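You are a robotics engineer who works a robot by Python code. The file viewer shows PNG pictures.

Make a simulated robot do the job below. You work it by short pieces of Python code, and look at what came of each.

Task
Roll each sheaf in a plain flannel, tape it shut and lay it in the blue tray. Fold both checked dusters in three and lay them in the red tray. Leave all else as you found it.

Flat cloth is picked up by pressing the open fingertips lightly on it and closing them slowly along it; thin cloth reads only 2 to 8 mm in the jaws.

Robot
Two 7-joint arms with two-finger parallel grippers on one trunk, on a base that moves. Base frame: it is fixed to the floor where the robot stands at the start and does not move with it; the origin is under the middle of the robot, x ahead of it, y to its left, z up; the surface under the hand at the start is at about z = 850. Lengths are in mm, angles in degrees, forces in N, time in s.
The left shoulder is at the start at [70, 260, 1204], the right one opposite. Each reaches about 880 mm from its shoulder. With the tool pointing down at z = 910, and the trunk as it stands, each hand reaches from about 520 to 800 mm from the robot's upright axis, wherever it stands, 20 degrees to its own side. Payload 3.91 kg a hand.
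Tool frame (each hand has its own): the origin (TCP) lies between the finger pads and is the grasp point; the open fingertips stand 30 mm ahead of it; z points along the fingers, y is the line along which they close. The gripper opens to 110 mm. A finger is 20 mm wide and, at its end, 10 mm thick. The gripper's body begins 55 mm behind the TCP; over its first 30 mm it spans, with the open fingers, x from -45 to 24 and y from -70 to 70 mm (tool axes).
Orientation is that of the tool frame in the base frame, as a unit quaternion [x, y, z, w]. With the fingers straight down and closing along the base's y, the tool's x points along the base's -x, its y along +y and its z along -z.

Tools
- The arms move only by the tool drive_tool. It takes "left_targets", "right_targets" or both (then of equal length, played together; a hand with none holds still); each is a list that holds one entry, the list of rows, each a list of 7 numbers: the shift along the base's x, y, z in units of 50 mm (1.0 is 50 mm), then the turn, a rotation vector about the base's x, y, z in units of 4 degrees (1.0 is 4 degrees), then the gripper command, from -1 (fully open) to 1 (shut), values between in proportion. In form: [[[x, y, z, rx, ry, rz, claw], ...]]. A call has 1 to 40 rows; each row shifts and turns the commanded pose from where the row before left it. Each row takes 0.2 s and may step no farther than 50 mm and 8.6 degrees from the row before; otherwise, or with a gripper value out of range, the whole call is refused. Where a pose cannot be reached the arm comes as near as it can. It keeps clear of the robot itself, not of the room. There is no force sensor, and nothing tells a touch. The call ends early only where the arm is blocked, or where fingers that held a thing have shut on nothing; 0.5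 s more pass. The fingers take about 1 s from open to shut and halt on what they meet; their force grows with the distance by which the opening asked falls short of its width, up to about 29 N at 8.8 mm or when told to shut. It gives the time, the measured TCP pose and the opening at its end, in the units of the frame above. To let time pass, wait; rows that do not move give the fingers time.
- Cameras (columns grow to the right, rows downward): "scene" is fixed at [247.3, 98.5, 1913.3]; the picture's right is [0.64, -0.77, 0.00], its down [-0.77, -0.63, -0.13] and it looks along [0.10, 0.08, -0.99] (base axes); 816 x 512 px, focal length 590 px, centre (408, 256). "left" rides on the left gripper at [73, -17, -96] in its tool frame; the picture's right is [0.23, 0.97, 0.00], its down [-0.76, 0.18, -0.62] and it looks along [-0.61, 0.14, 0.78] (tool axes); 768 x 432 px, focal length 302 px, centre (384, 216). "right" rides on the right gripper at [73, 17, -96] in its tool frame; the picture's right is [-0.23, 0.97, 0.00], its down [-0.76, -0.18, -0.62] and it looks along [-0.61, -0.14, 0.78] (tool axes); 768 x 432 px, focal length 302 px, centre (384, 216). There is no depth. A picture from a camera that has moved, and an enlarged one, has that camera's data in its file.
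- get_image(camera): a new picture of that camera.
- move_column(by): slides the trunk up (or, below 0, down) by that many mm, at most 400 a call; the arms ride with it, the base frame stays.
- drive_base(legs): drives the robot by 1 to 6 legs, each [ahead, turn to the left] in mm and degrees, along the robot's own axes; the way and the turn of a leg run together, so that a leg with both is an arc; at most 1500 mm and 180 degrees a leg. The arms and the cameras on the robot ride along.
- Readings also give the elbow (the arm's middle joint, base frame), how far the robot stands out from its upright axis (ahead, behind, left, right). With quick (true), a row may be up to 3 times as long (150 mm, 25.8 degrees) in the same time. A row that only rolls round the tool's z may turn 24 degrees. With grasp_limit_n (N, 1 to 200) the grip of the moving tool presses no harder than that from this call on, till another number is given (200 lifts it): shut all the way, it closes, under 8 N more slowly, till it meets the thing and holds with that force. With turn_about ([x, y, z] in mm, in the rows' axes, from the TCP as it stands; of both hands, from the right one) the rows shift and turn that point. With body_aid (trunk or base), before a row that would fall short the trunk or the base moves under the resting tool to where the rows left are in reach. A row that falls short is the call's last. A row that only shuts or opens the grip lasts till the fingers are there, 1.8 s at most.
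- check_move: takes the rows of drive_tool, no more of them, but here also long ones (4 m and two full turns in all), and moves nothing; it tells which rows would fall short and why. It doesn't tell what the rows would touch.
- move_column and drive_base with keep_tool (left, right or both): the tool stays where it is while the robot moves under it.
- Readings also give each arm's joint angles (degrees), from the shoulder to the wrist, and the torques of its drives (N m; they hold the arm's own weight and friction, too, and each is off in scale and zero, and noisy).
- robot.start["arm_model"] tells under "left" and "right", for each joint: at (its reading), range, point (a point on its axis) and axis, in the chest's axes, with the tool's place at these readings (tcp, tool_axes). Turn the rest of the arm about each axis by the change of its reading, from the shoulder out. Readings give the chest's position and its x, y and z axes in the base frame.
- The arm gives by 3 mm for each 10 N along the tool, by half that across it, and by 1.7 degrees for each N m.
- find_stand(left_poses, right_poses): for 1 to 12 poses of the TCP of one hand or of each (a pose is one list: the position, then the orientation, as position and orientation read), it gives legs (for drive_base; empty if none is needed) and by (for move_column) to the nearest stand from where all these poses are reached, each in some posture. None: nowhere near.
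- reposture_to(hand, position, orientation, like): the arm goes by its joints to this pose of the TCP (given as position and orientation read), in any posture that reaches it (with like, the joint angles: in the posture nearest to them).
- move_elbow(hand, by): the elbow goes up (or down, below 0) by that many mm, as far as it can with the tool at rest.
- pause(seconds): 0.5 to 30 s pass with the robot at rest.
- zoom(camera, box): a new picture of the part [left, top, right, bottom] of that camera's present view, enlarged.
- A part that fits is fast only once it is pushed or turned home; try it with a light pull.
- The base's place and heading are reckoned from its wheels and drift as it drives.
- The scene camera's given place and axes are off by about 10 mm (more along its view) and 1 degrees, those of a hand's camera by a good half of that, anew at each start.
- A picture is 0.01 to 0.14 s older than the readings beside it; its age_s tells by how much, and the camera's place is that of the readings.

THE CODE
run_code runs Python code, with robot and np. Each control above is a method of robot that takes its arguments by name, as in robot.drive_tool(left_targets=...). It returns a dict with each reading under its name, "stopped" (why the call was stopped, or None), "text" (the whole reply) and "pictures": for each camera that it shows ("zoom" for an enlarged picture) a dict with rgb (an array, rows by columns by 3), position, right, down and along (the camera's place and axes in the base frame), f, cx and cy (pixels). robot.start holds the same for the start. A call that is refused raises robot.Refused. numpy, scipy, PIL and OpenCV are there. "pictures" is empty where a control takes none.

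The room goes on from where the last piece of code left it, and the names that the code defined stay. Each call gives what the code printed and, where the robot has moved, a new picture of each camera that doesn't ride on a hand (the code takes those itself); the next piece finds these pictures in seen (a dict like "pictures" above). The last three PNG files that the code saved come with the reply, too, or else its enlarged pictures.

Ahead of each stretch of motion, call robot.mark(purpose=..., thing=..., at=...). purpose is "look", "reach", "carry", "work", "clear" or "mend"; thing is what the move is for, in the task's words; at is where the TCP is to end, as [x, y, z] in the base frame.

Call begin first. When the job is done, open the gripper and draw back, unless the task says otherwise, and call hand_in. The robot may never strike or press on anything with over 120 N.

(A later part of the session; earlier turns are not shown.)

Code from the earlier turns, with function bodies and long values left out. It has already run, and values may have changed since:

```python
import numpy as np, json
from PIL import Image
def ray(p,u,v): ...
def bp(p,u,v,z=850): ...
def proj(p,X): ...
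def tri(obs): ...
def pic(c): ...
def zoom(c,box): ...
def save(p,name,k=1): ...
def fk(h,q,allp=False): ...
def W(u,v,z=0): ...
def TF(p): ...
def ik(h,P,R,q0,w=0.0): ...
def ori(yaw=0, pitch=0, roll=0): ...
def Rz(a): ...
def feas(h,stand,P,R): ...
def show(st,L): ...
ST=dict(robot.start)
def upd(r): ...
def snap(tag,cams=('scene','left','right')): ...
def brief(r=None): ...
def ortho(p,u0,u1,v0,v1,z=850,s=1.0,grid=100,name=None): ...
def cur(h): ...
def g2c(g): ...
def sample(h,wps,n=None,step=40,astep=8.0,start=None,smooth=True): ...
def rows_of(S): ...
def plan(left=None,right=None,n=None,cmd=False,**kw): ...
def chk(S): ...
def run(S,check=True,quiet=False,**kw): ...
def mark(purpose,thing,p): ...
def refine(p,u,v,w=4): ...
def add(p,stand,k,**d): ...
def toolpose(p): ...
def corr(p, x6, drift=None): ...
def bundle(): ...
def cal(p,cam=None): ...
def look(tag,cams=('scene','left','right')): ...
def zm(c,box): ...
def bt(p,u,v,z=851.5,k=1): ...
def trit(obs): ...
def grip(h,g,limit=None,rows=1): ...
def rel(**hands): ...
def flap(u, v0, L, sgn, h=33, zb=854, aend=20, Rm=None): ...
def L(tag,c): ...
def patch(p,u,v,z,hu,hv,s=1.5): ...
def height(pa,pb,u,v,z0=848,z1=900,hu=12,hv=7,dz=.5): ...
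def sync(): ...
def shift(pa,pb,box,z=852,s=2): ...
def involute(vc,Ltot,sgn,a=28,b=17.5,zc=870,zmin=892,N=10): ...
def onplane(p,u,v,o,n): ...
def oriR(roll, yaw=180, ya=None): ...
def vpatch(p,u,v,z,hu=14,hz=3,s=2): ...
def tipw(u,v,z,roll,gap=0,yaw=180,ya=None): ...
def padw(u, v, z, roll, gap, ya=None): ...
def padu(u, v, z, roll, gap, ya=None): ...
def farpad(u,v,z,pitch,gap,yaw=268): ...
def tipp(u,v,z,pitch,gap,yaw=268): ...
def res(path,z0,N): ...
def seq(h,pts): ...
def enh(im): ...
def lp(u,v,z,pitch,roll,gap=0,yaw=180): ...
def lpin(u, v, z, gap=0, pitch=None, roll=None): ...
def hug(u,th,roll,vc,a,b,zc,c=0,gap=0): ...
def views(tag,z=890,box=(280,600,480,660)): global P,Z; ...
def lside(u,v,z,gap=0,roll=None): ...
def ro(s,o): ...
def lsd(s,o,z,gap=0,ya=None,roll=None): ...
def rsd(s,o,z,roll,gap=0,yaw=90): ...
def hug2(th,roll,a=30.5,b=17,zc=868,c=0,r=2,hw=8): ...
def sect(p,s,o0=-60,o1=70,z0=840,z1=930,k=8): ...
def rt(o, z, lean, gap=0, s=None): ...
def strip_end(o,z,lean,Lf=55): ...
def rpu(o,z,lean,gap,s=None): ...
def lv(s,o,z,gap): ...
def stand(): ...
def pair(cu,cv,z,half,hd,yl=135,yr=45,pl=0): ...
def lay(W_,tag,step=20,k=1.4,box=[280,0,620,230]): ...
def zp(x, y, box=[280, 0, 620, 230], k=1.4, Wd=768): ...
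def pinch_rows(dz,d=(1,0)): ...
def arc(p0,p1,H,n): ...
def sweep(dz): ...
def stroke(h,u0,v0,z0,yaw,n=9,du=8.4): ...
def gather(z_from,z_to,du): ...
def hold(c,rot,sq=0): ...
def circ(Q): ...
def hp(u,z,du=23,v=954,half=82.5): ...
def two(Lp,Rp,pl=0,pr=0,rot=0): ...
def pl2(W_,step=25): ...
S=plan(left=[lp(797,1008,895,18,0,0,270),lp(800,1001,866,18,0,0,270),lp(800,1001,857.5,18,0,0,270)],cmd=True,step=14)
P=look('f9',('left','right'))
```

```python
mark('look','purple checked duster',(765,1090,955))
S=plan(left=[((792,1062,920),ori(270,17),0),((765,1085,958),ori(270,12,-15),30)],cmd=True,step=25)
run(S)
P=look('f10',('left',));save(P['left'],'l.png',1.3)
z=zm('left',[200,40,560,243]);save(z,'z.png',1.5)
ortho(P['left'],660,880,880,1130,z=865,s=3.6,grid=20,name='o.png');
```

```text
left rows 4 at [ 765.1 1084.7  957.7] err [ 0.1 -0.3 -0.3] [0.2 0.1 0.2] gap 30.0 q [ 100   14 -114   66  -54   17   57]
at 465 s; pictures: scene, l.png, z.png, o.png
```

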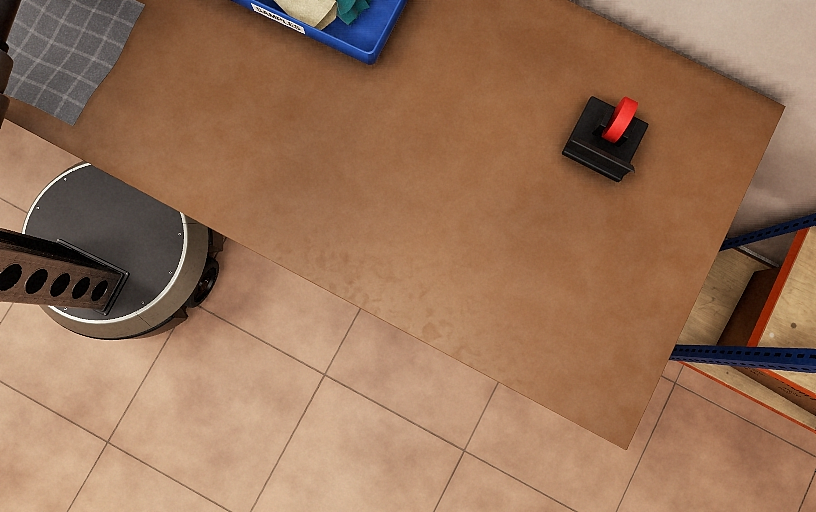

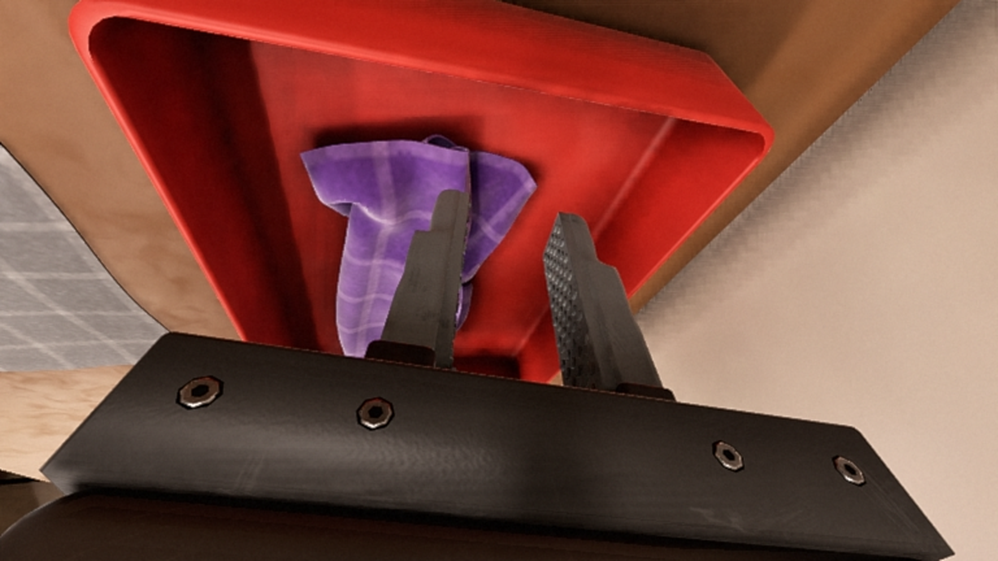

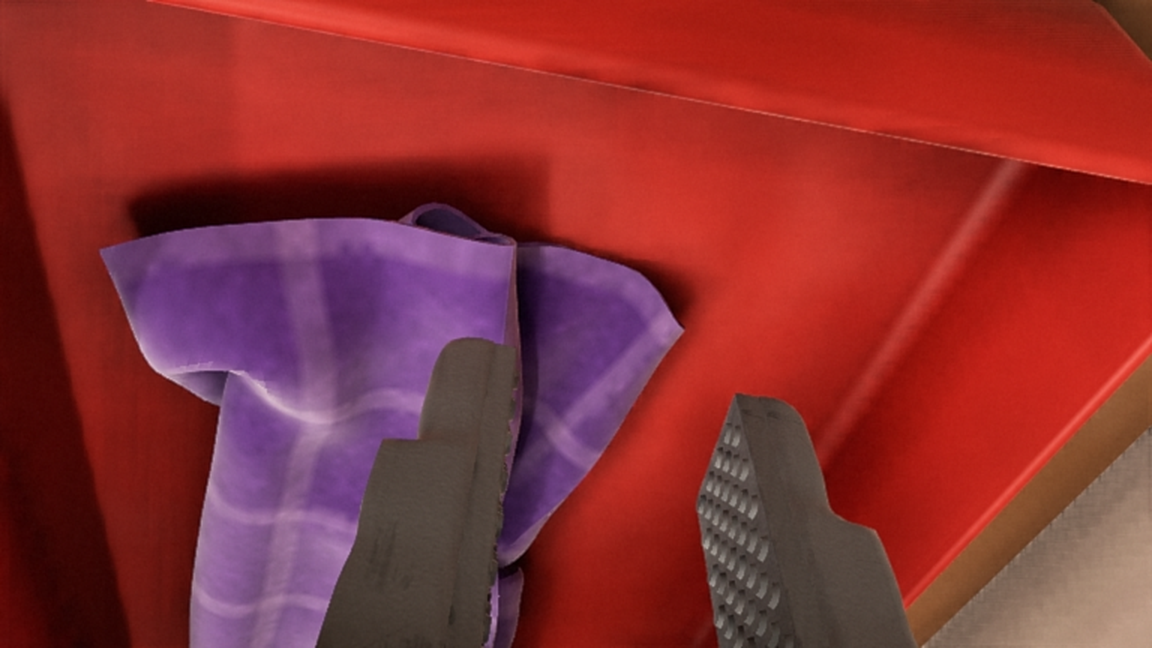

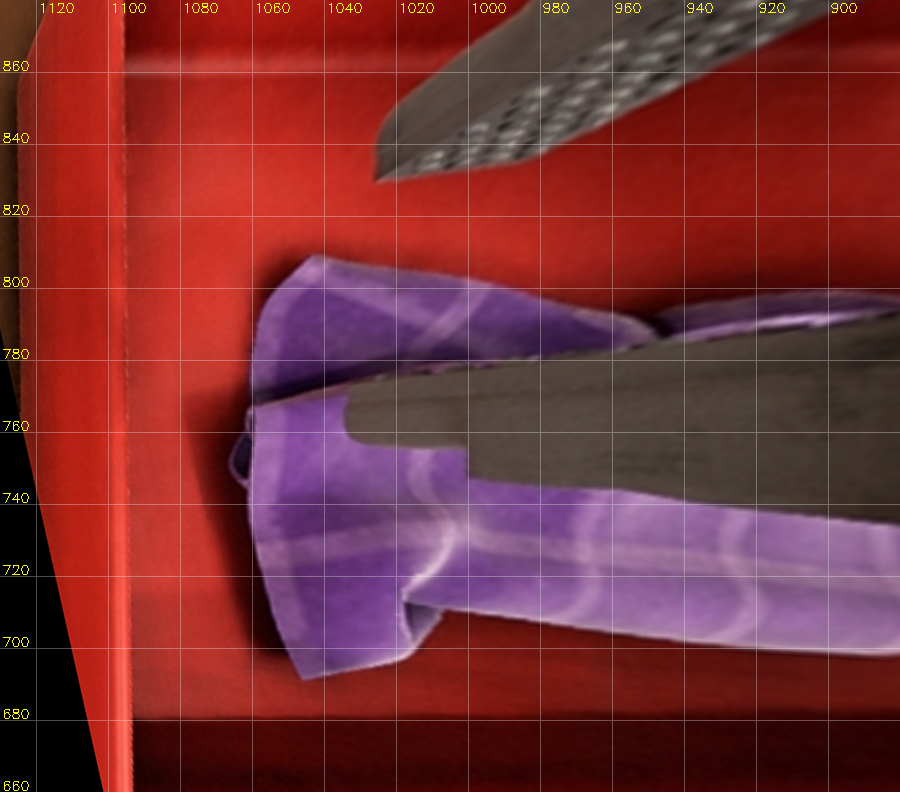

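```python
mark('clear','purple checked duster',(790,860,975))
rel(right=[(1,0,-2,8),(1,0,-1,14),(0,0,6,16),(-1,0,25,16)])
S=plan(left=[((800,1095,990),ori(262,16,-12),60)],right=[((805,870,975),ori(100,14),60)],cmd=True,step=25)
print(chk(S));run(S)
P=look('f11',('left','right'));save(P['left'],'l.png',1.3);save(P['right'],'r.png',1.3)
a=ortho(P['left'],660,880,930,1130,z=868,s=3,grid=20);b=ortho(P['right'],660,880,780,980,z=868,s=3,grid=20)
Image.fromarray(np.hstack([a,b])).save('o.png')
```

```text
right [779.3 848.1 918.2] gap 15.6 tq [27.32, 1.77, 2.88, -4.65, -0.09, -0.02, -0.05]
every row is in reach
left rows 3 at [ 800.8 1095.3  989.9] err [ 0.8  0.3 -0.1] [ 0.1 -0.1 -0.3] gap 59.5 q [ 104   10 -119   58  -53   20   47]
right rows 3 at [804.6 870.2 975. ] err [-0.4  0.2  0. ] [-0.   0.4  0.1] gap 60.0 q [ 104   -3 -127   50  -61   22   52]
at 467 s; pictures: scene, l.png, r.png, o.png
```

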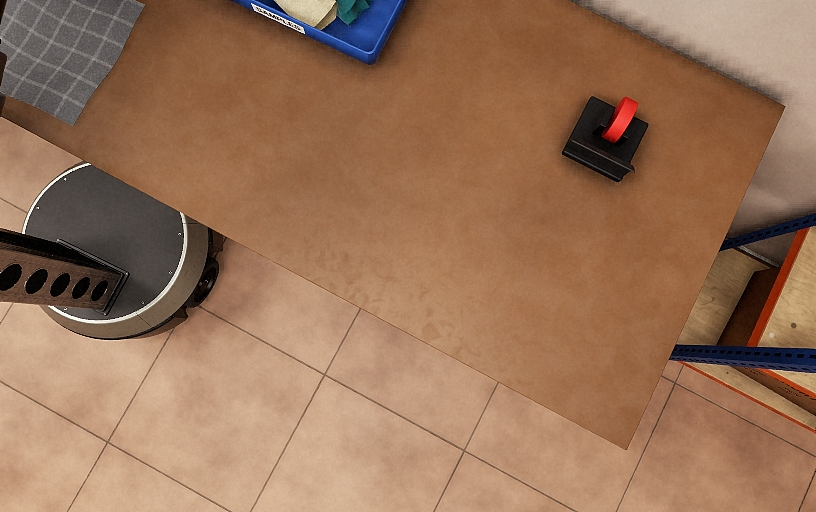

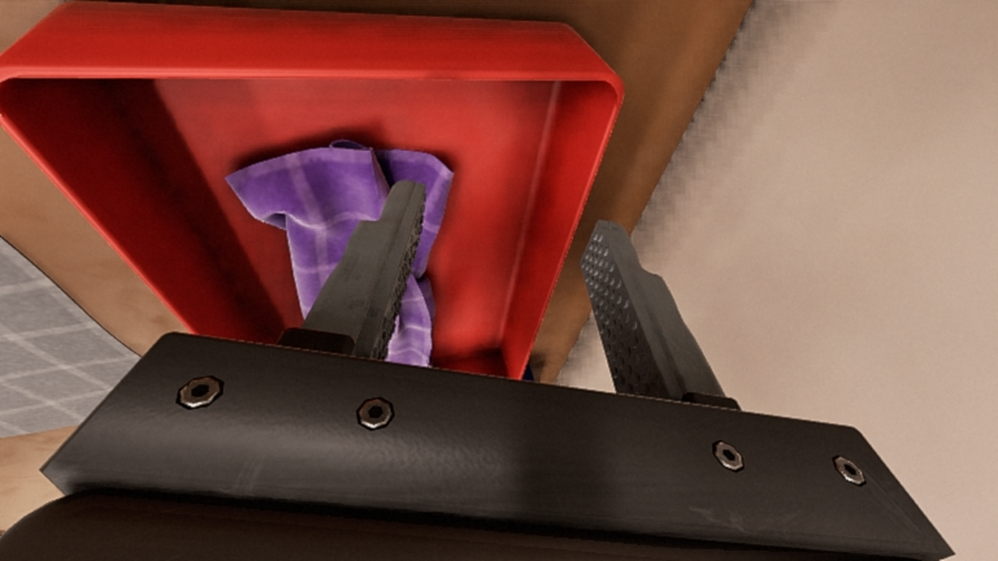

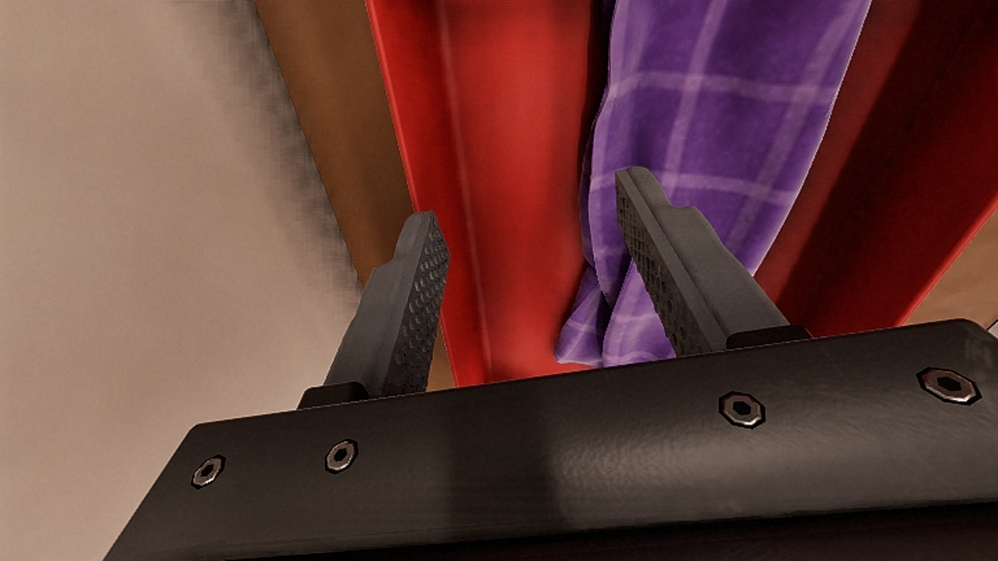

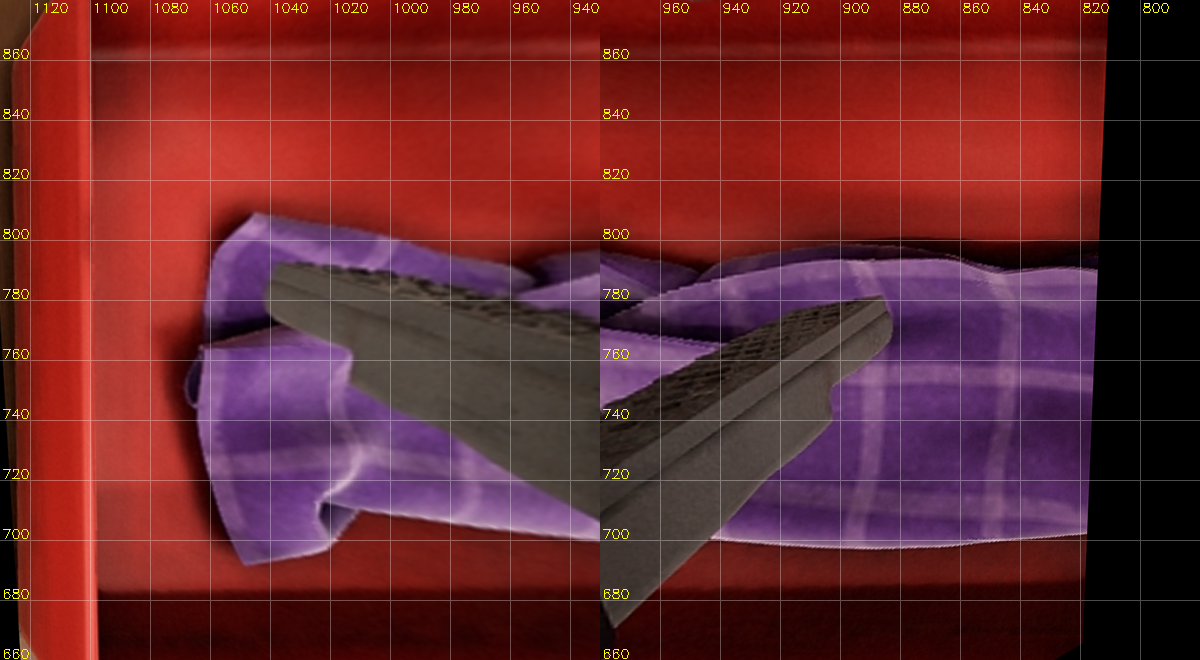

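```python
mark('mend','purple checked duster',(753,968,912))
S=plan(left=[((775,1030,960),ori(268,6,-16),40),lp(754,958,893,0,-18,28,270)],right=[((720,800,985),ori(92,4),50)],cmd=True,step=25)
S2=plan(left=[((775,1030,960),ori(268,6,-16),40),lp(754,958,893,0,-18,28,270),lp(754,958,858,0,-18,28,270),lp(762,958,858,0,-18,28,270)],right=[((720,800,985),ori(92,4),50)],cmd=True,step=25)
print(chk(S2));run(S)
P=look('f12',('left','right'));save(P['left'],'l.png',1.3);save(P['right'],'r.png',1.3)
a=ortho(P['left'],660,880,900,1100,z=868,s=3,grid=20);b=ortho(P['right'],660,880,780,1060,z=868,s=3,grid=20)
Image.fromarray(np.hstack([a,b])).save('o.png')
```

```text
every row is in reach
left rows 7 at [753.2 967.4 921.4] err [-0.8  0.1 -0.1] [-0.  -0.2 -0. ] gap 27.6 q [  95   -7 -121   40  -56   38   56]
right rows 7 at [719.8 799.6 985. ] err [-0.2 -0.4  0. ] [-0.3 -0.1  0.1] gap 49.9 q [ 108   14 -118   77  -70   18   64]
at 469 s; pictures: scene, l.png, r.png, o.png
```

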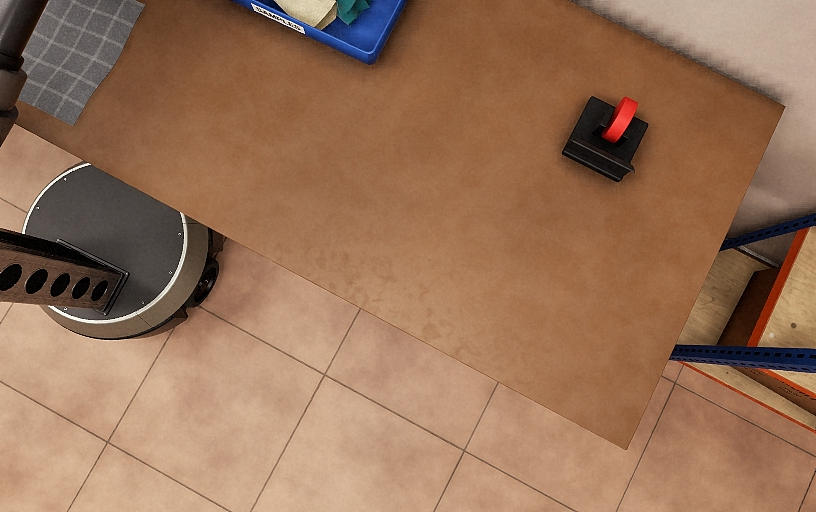

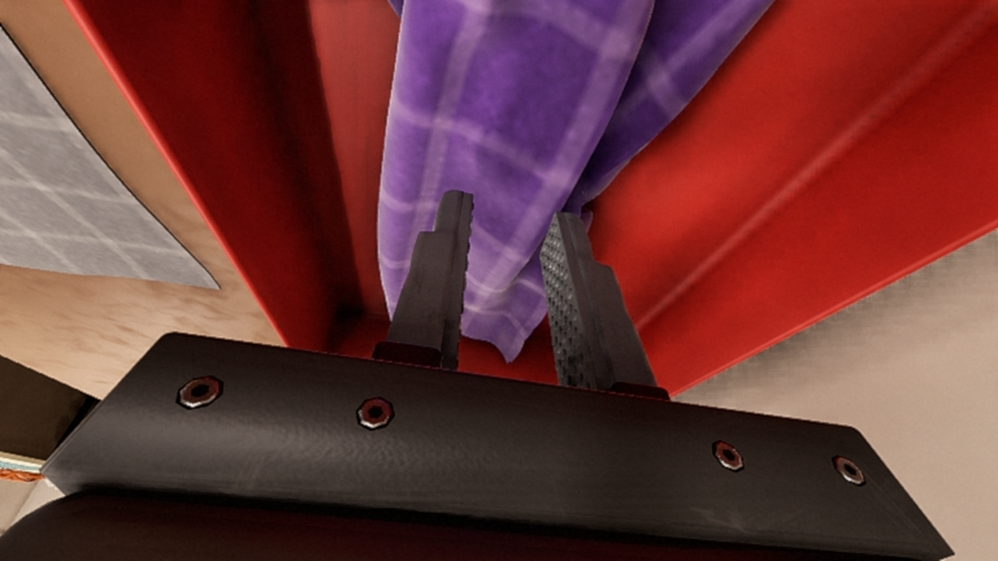

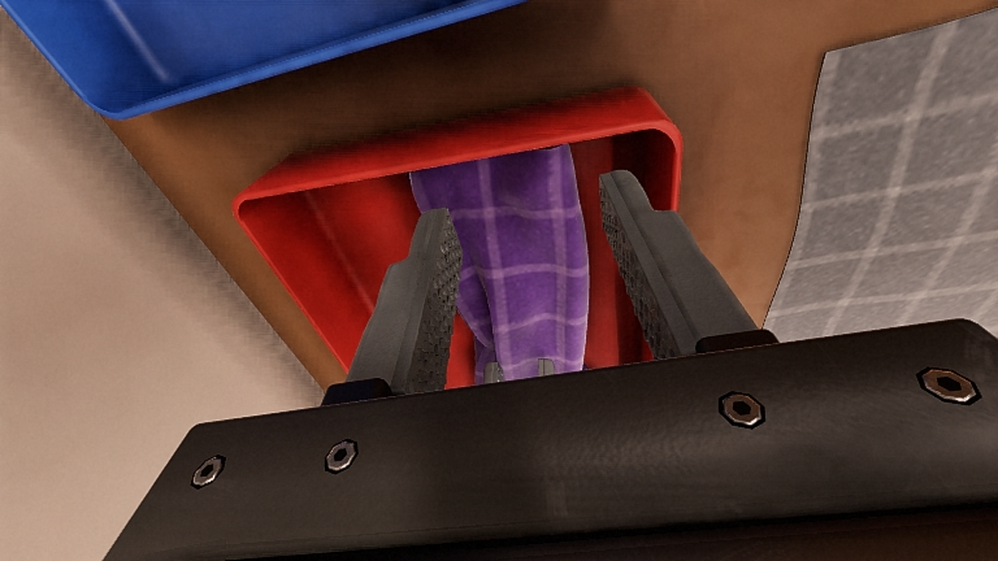

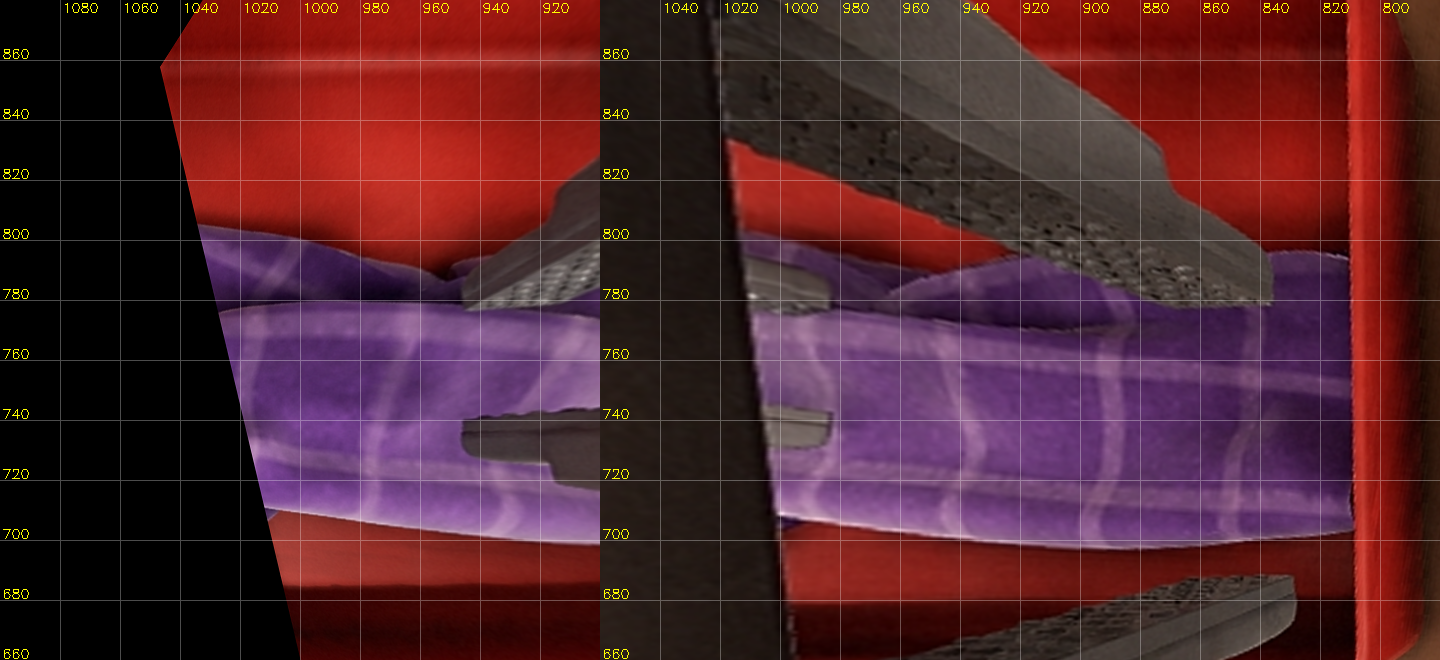

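```python
mark('mend','purple checked duster',(763,948,887))
pts=[lp(757.5,941,880,0,-18,32,270),lp(757.5,938,866,0,-18,32,270),lp(757.5,938,859,0,-18,32,270)]
for i,g in enumerate([38,44,50,56,61]): pts.append(lp(757.5+1.2*(i+1),938,859,0,-18,g,270))
S={'left':seq('left',pts)};run(S)
P=look('f13',('left','right'));save(P['left'],'l.png',1.3);save(P['right'],'r.png',1.3)
a=ortho(P['left'],660,880,900,1100,z=868,s=3,grid=20);b=ortho(P['right'],660,880,780,1060,z=868,s=3,grid=20)
Image.fromarray(np.hstack([a,b])).save('o.png')
```

```text
left rows 8 at [762.7 946.9 888.6] err [-0.8 -0.4  1.1] [-0.2 -0.2 -0.3] gap 60.7 q [  90  -15 -131   26  -49   48   58]
at 472 s; pictures: scene, l.png, r.png, o.png
```

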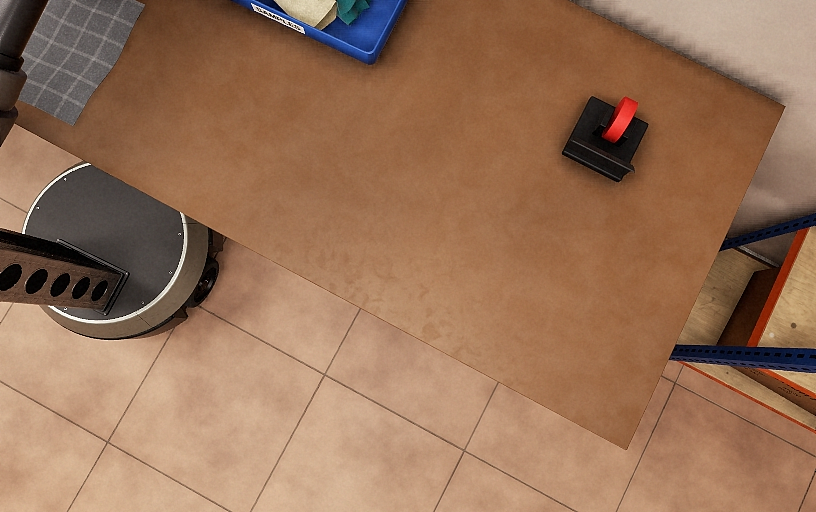

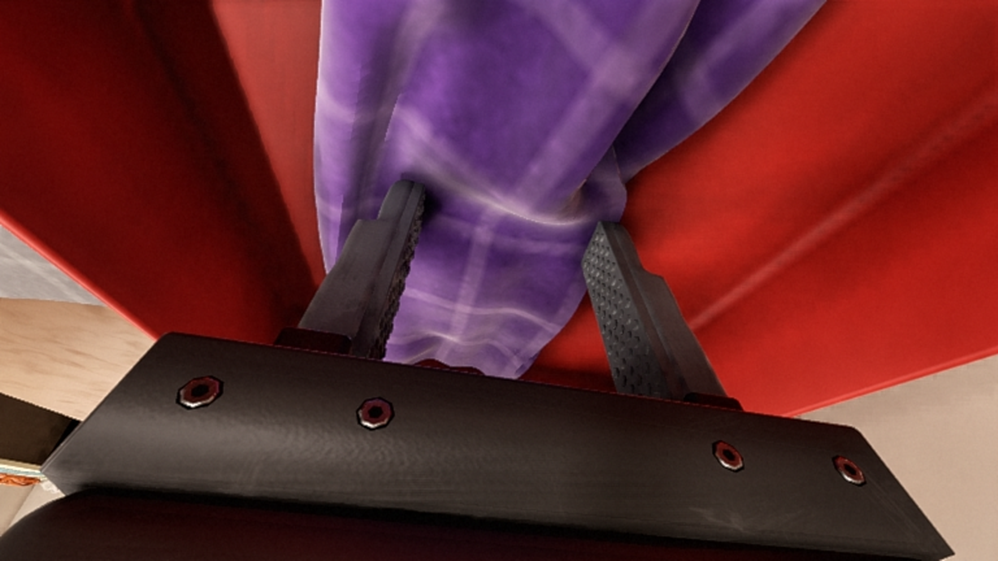

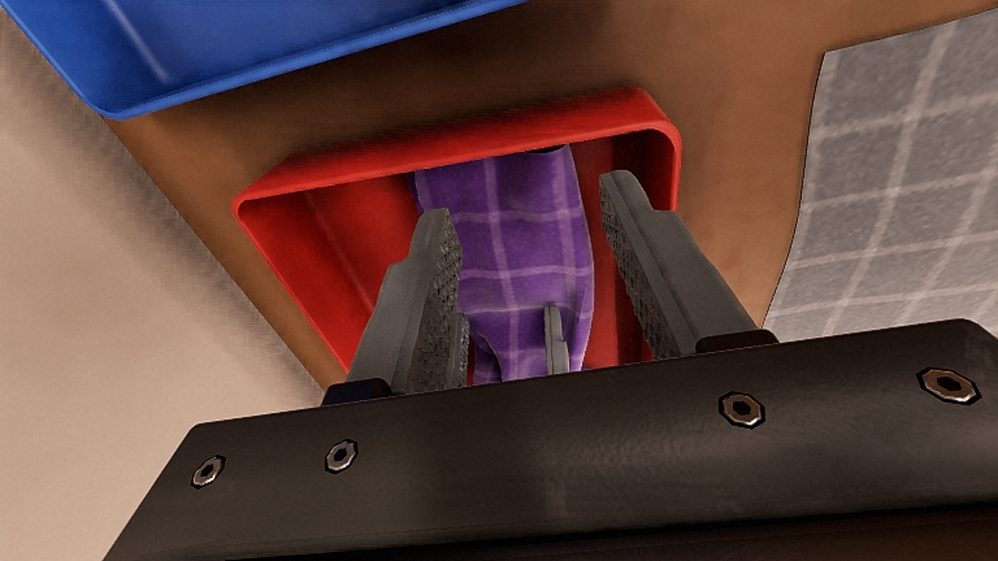

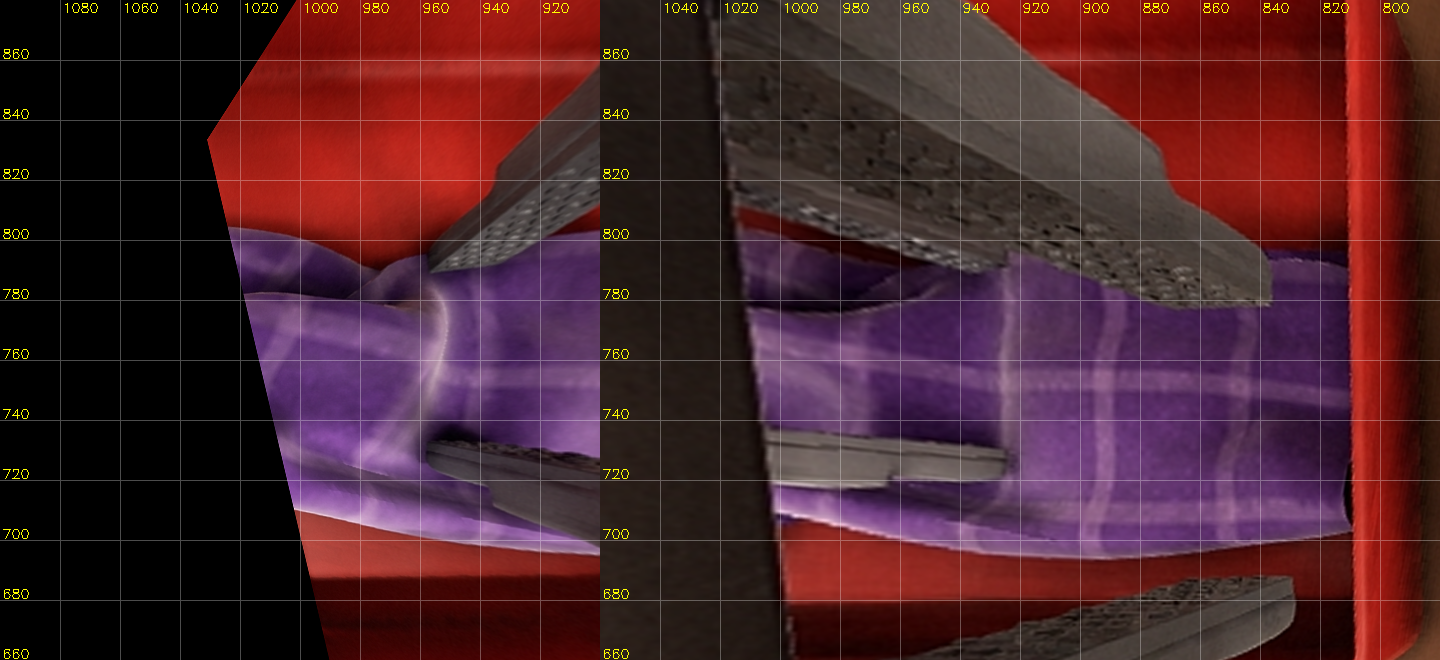

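```python
mark('mend','purple checked duster',(768,1005,925))
pts=[lp(764,939,872,0,-18,61,270),lp(766,950,897,1,-18,56,270),lp(770,985,900,3,-14,50,270)]
run({'left':seq('left',pts)})
P=look('f14',('left','right'));save(P['left'],'l.png',1.3);save(zm('right',[300,150,520,310]),'r.png',1.2)
ortho(P['left'],660,880,900,1100,z=866,s=4,grid=20,name='o.png');
```

```text
left rows 3 at [768.1 992.3 928.9] err [-0.3  0.  -0.2] [ 0.1 -0.   0. ] gap 49.7 q [  96   -7 -123   38  -58   36   54]
at 473 s; pictures: scene, l.png, r.png, o.png
```

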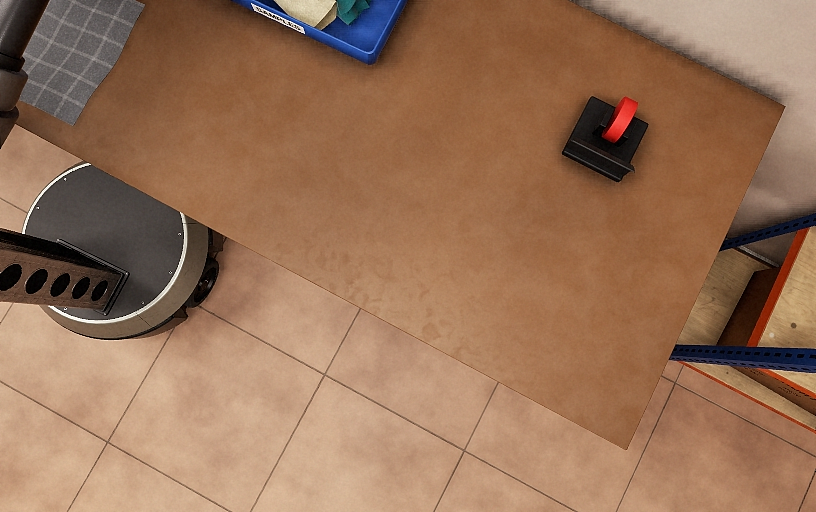

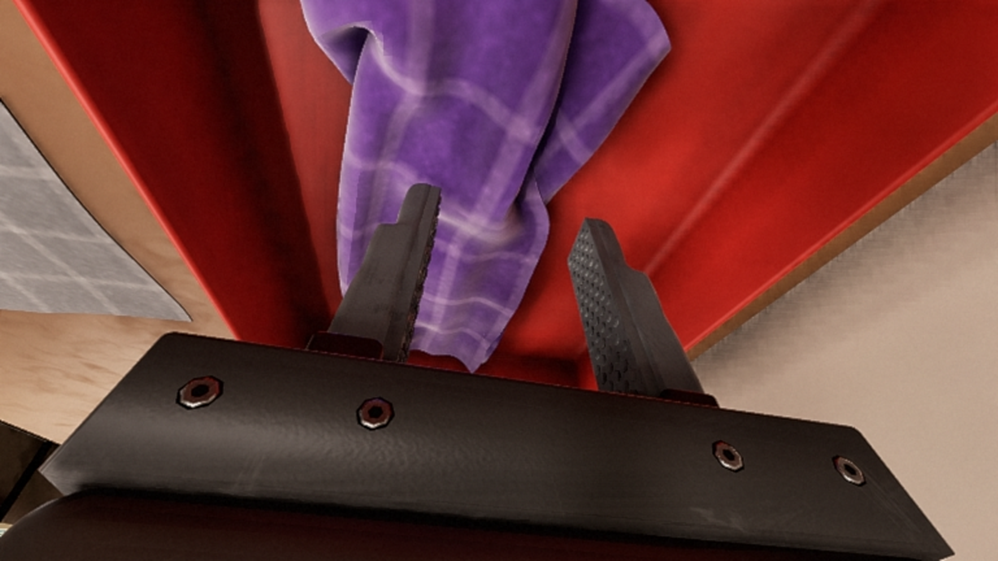

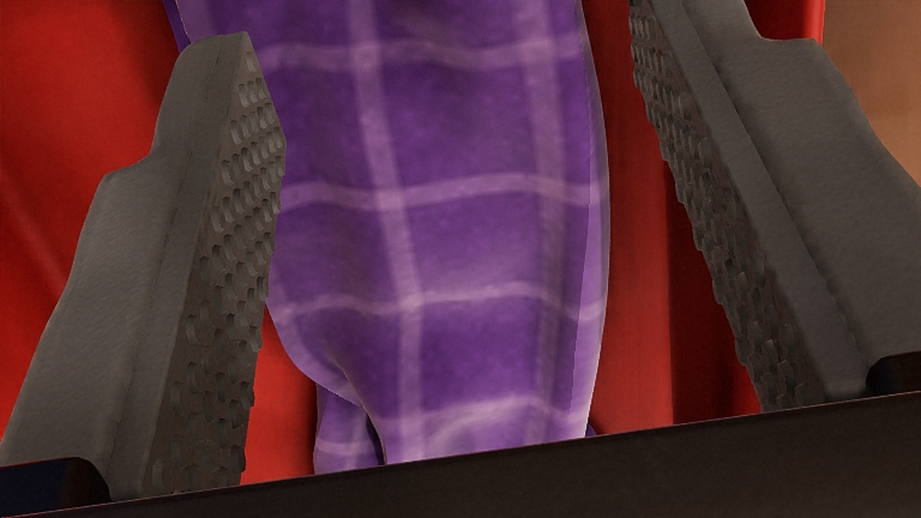

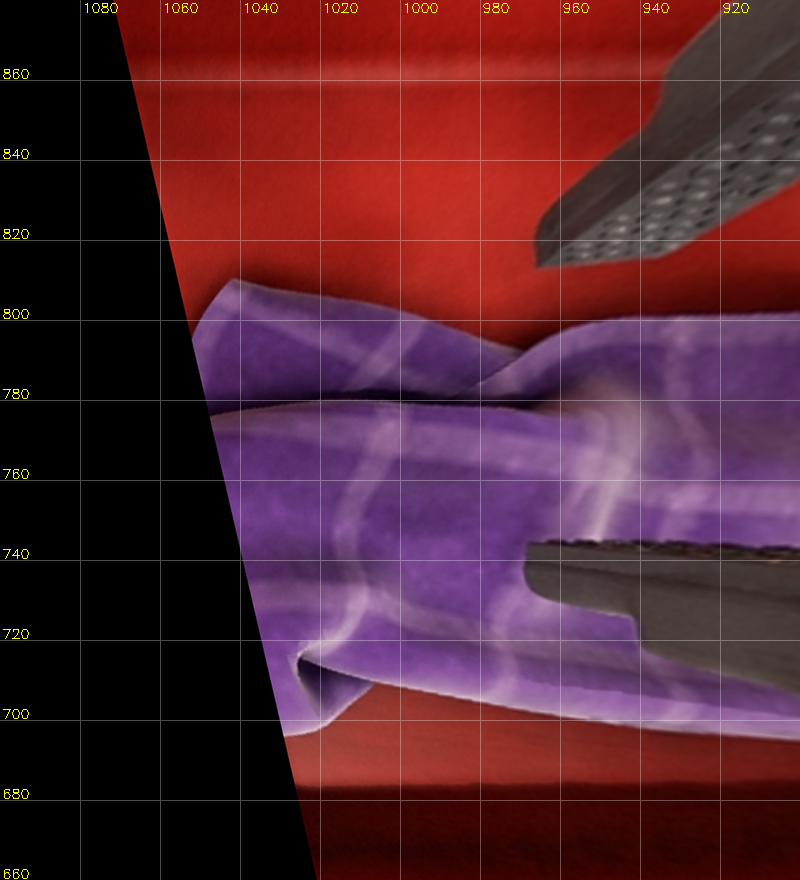

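```python
mark('mend','purple checked duster',(745,1040,935))
pts=[lp(765,1025,903,1,-10,36,270),lp(763,1032,885,0,-8,34,270),lp(763,1032,868,0,-8,34,270),lp(761,1032,867,0,-8,24,270),lp(758,1032,867,0,-8,13,270),lp(755,1032,867,0,-8,0,270),lp(753,1032,868,0,-8,0,270)]
run({'left':seq('left',pts)})
P=look('f15a',('left',));save(P['left'],'l0.png',1.3)
```

```text
left rows 7 at [ 753.3 1036.7  897.2] err [ 0.3  0.6 -0.5] [ 0.2 -0.2  0.2] gap 1.9 q [  94   -5 -126   41  -61   35   51]
at 475 s; pictures: scene, l0.png
```

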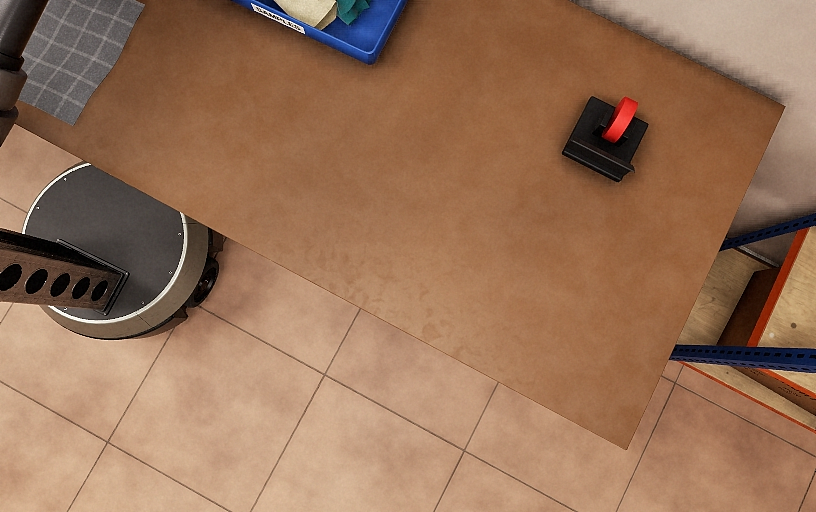

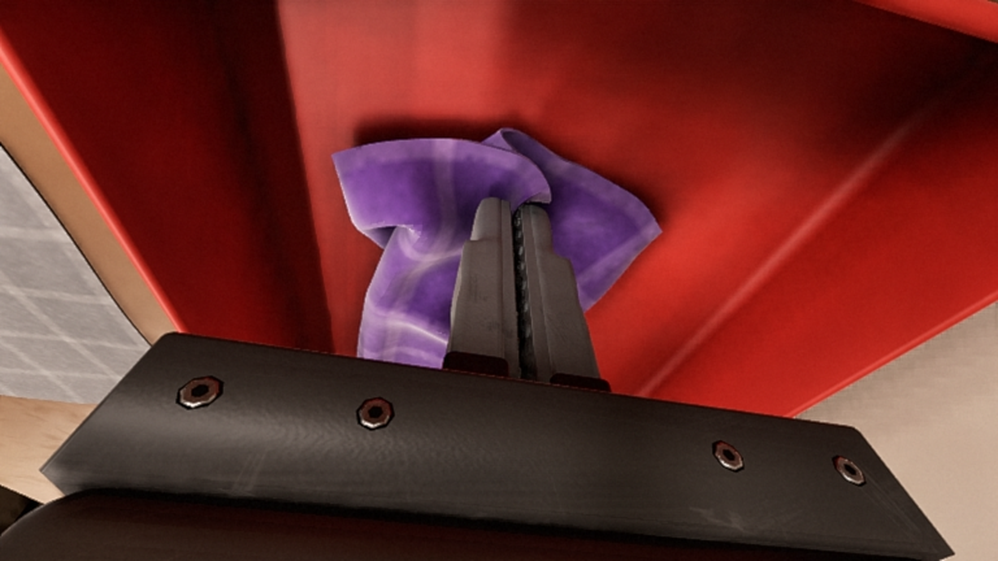

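```python
mark('mend','purple checked duster',(718,1034,942))
S=plan(left=[lp(745,1032,890,0,-8,0,270),lp(722,1030,912,8,-8,0,270)],right=[((770,830,975),ori(112,8,8),50),((815,868,955),ori(130,18,16),50)],cmd=True,step=20)
print(chk(S));run(S)
P=look('f15',('left','right'));save(zm('left',[220,60,600,274]),'l.png',1.4);save(P['right'],'r.png',1.4)
```

```text
every row is in reach
left rows 7 at [ 718.5 1034.4  940.8] err [ 0.6  0.3 -0.6] [ 0.1  0.3 -0.3] gap 1.9 q [ 100    7 -113   71  -62   13   64]
right rows 7 at [815.  867.6 954.7] err [ 0.  -0.4 -0.3] [-0.3  0.   0.1] gap 49.9 q [ 101   10 -121   63  -45   14   28]
at 477 s; pictures: scene, l.png, r.png
```

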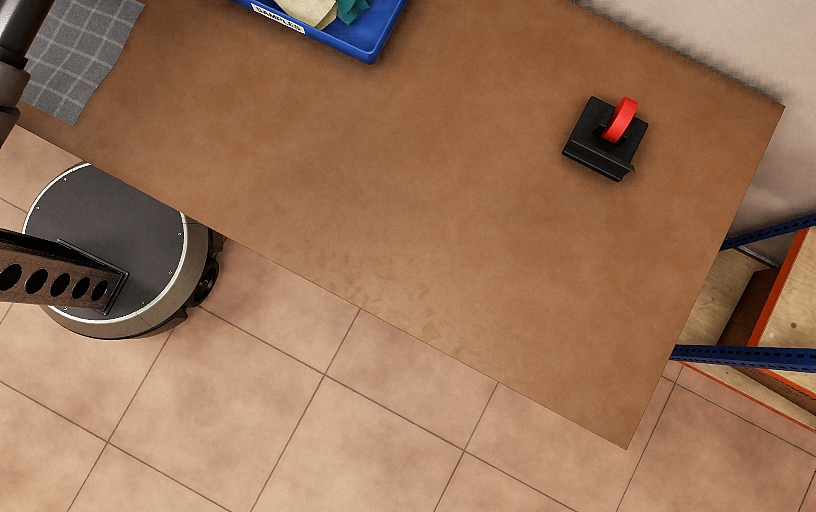

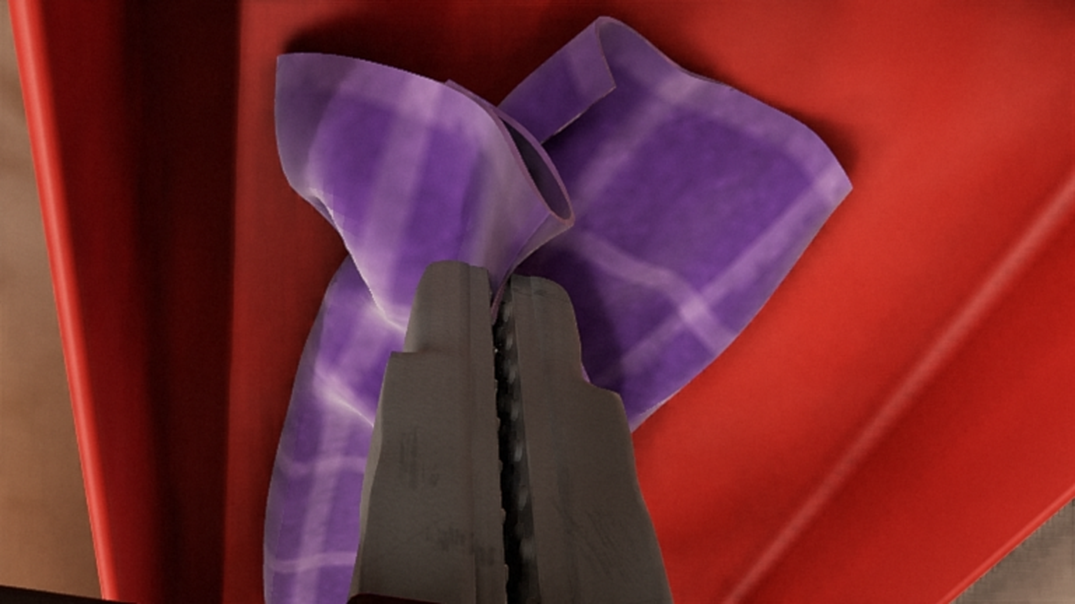

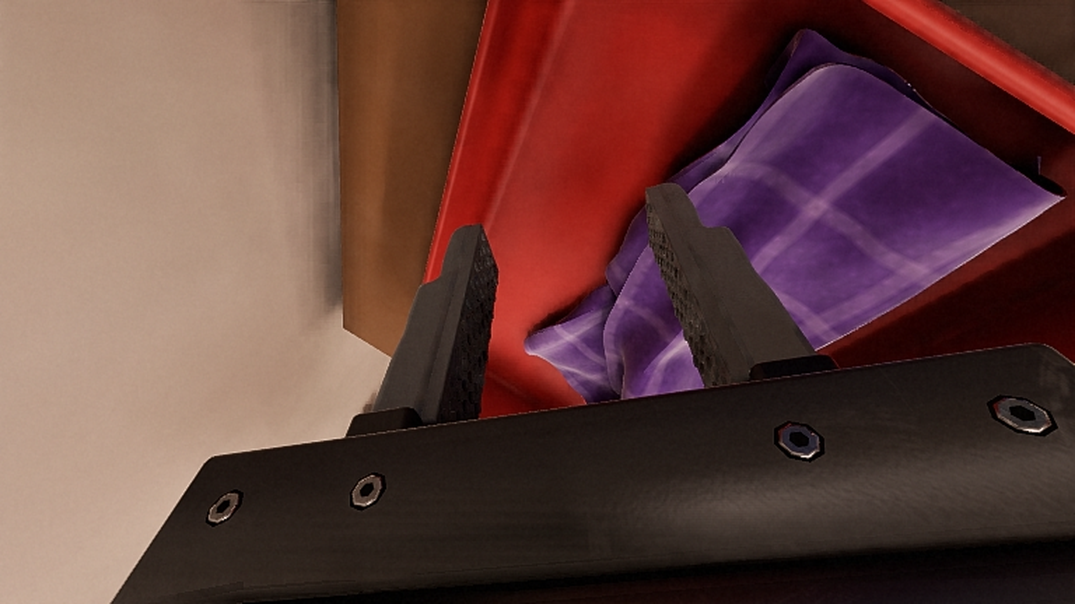

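```python
mark('mend','purple checked duster',(700,1032,935))
S=plan(left=[lp(718,1028,912,42,-8,0,270)],cmd=True,step=20)
print(chk(S));run(S)
P=look('f16',('left','right'));save(zm('left',[220,20,620,245]),'l.png',1.4);save(P['right'],'r.png',1.4)
```

```text
every row is in reach
left rows 5 at [ 697.8 1030.8  934. ] err [-0.1 -0.3 -0.1] [-0.2 -0.1 -0.2] gap 1.9 q [  99   13 -116  103  -53  -38   84]
at 479 s; pictures: scene, l.png, r.png
```

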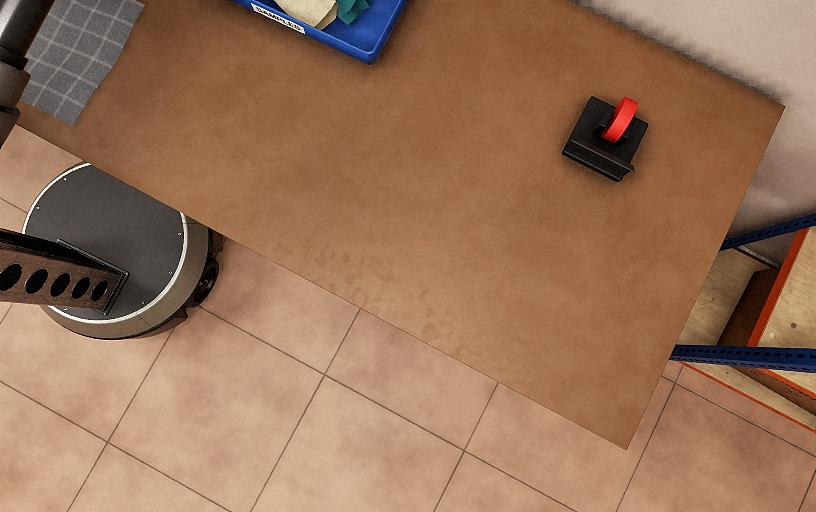

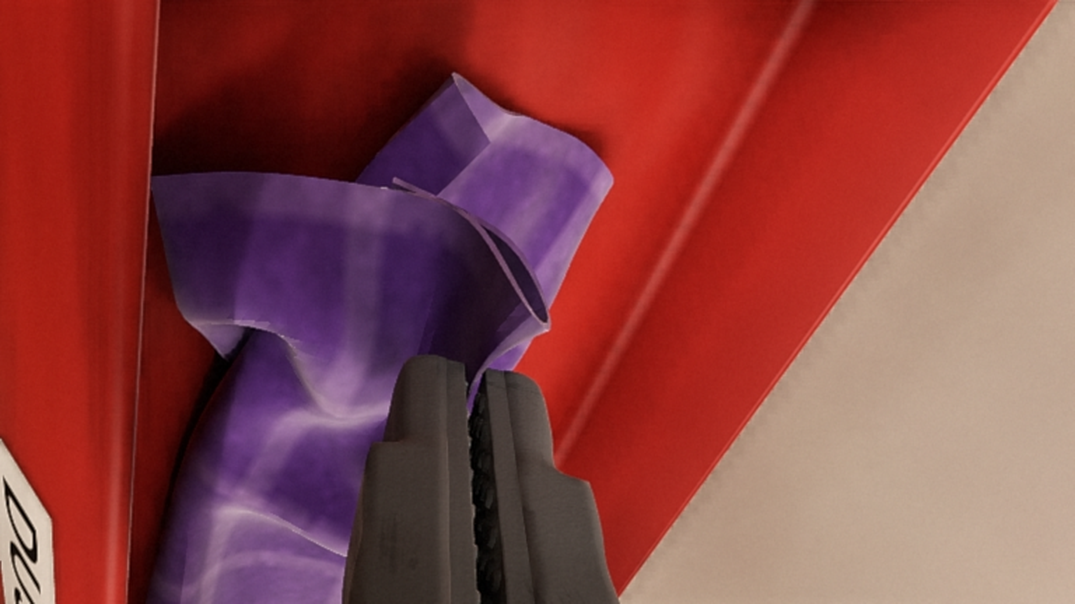

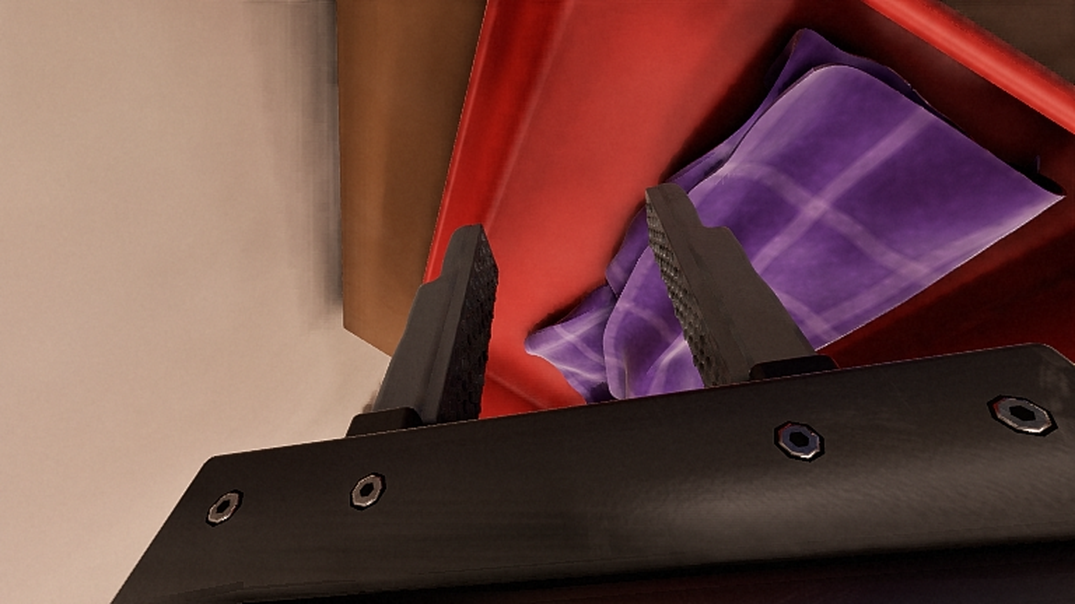

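```python
mark('mend','purple checked duster',(755,846,915))
S=plan(left=[lp(722,1028,912,5,-5,0,270)],right=[((775,850,945),ori(105,6,6),46),((755,846,915),ori(91),46)],cmd=True,step=25)
print(chk(S));run(S)
P=look('g0',('right',));save(P['right'],'r.png',1.3)
ortho(P['right'],660,880,780,980,z=862,s=4,grid=20,name='o.png');
```

```text
every row is in reach
left rows 6 at [ 719.7 1029.8  942. ] err [ 0.3 -0.8  0.2] [ 0.   0.2 -0.3] gap 1.9 q [ 100    3 -114   64  -65   18   61]
right rows 6 at [754.8 845.2 914.7] err [-0.2 -0.8 -0.3] [0.2 0.1 0. ] gap 46.8 q [  97    0 -121   48  -70   26   53]
at 481 s; pictures: scene, r.png, o.png
```

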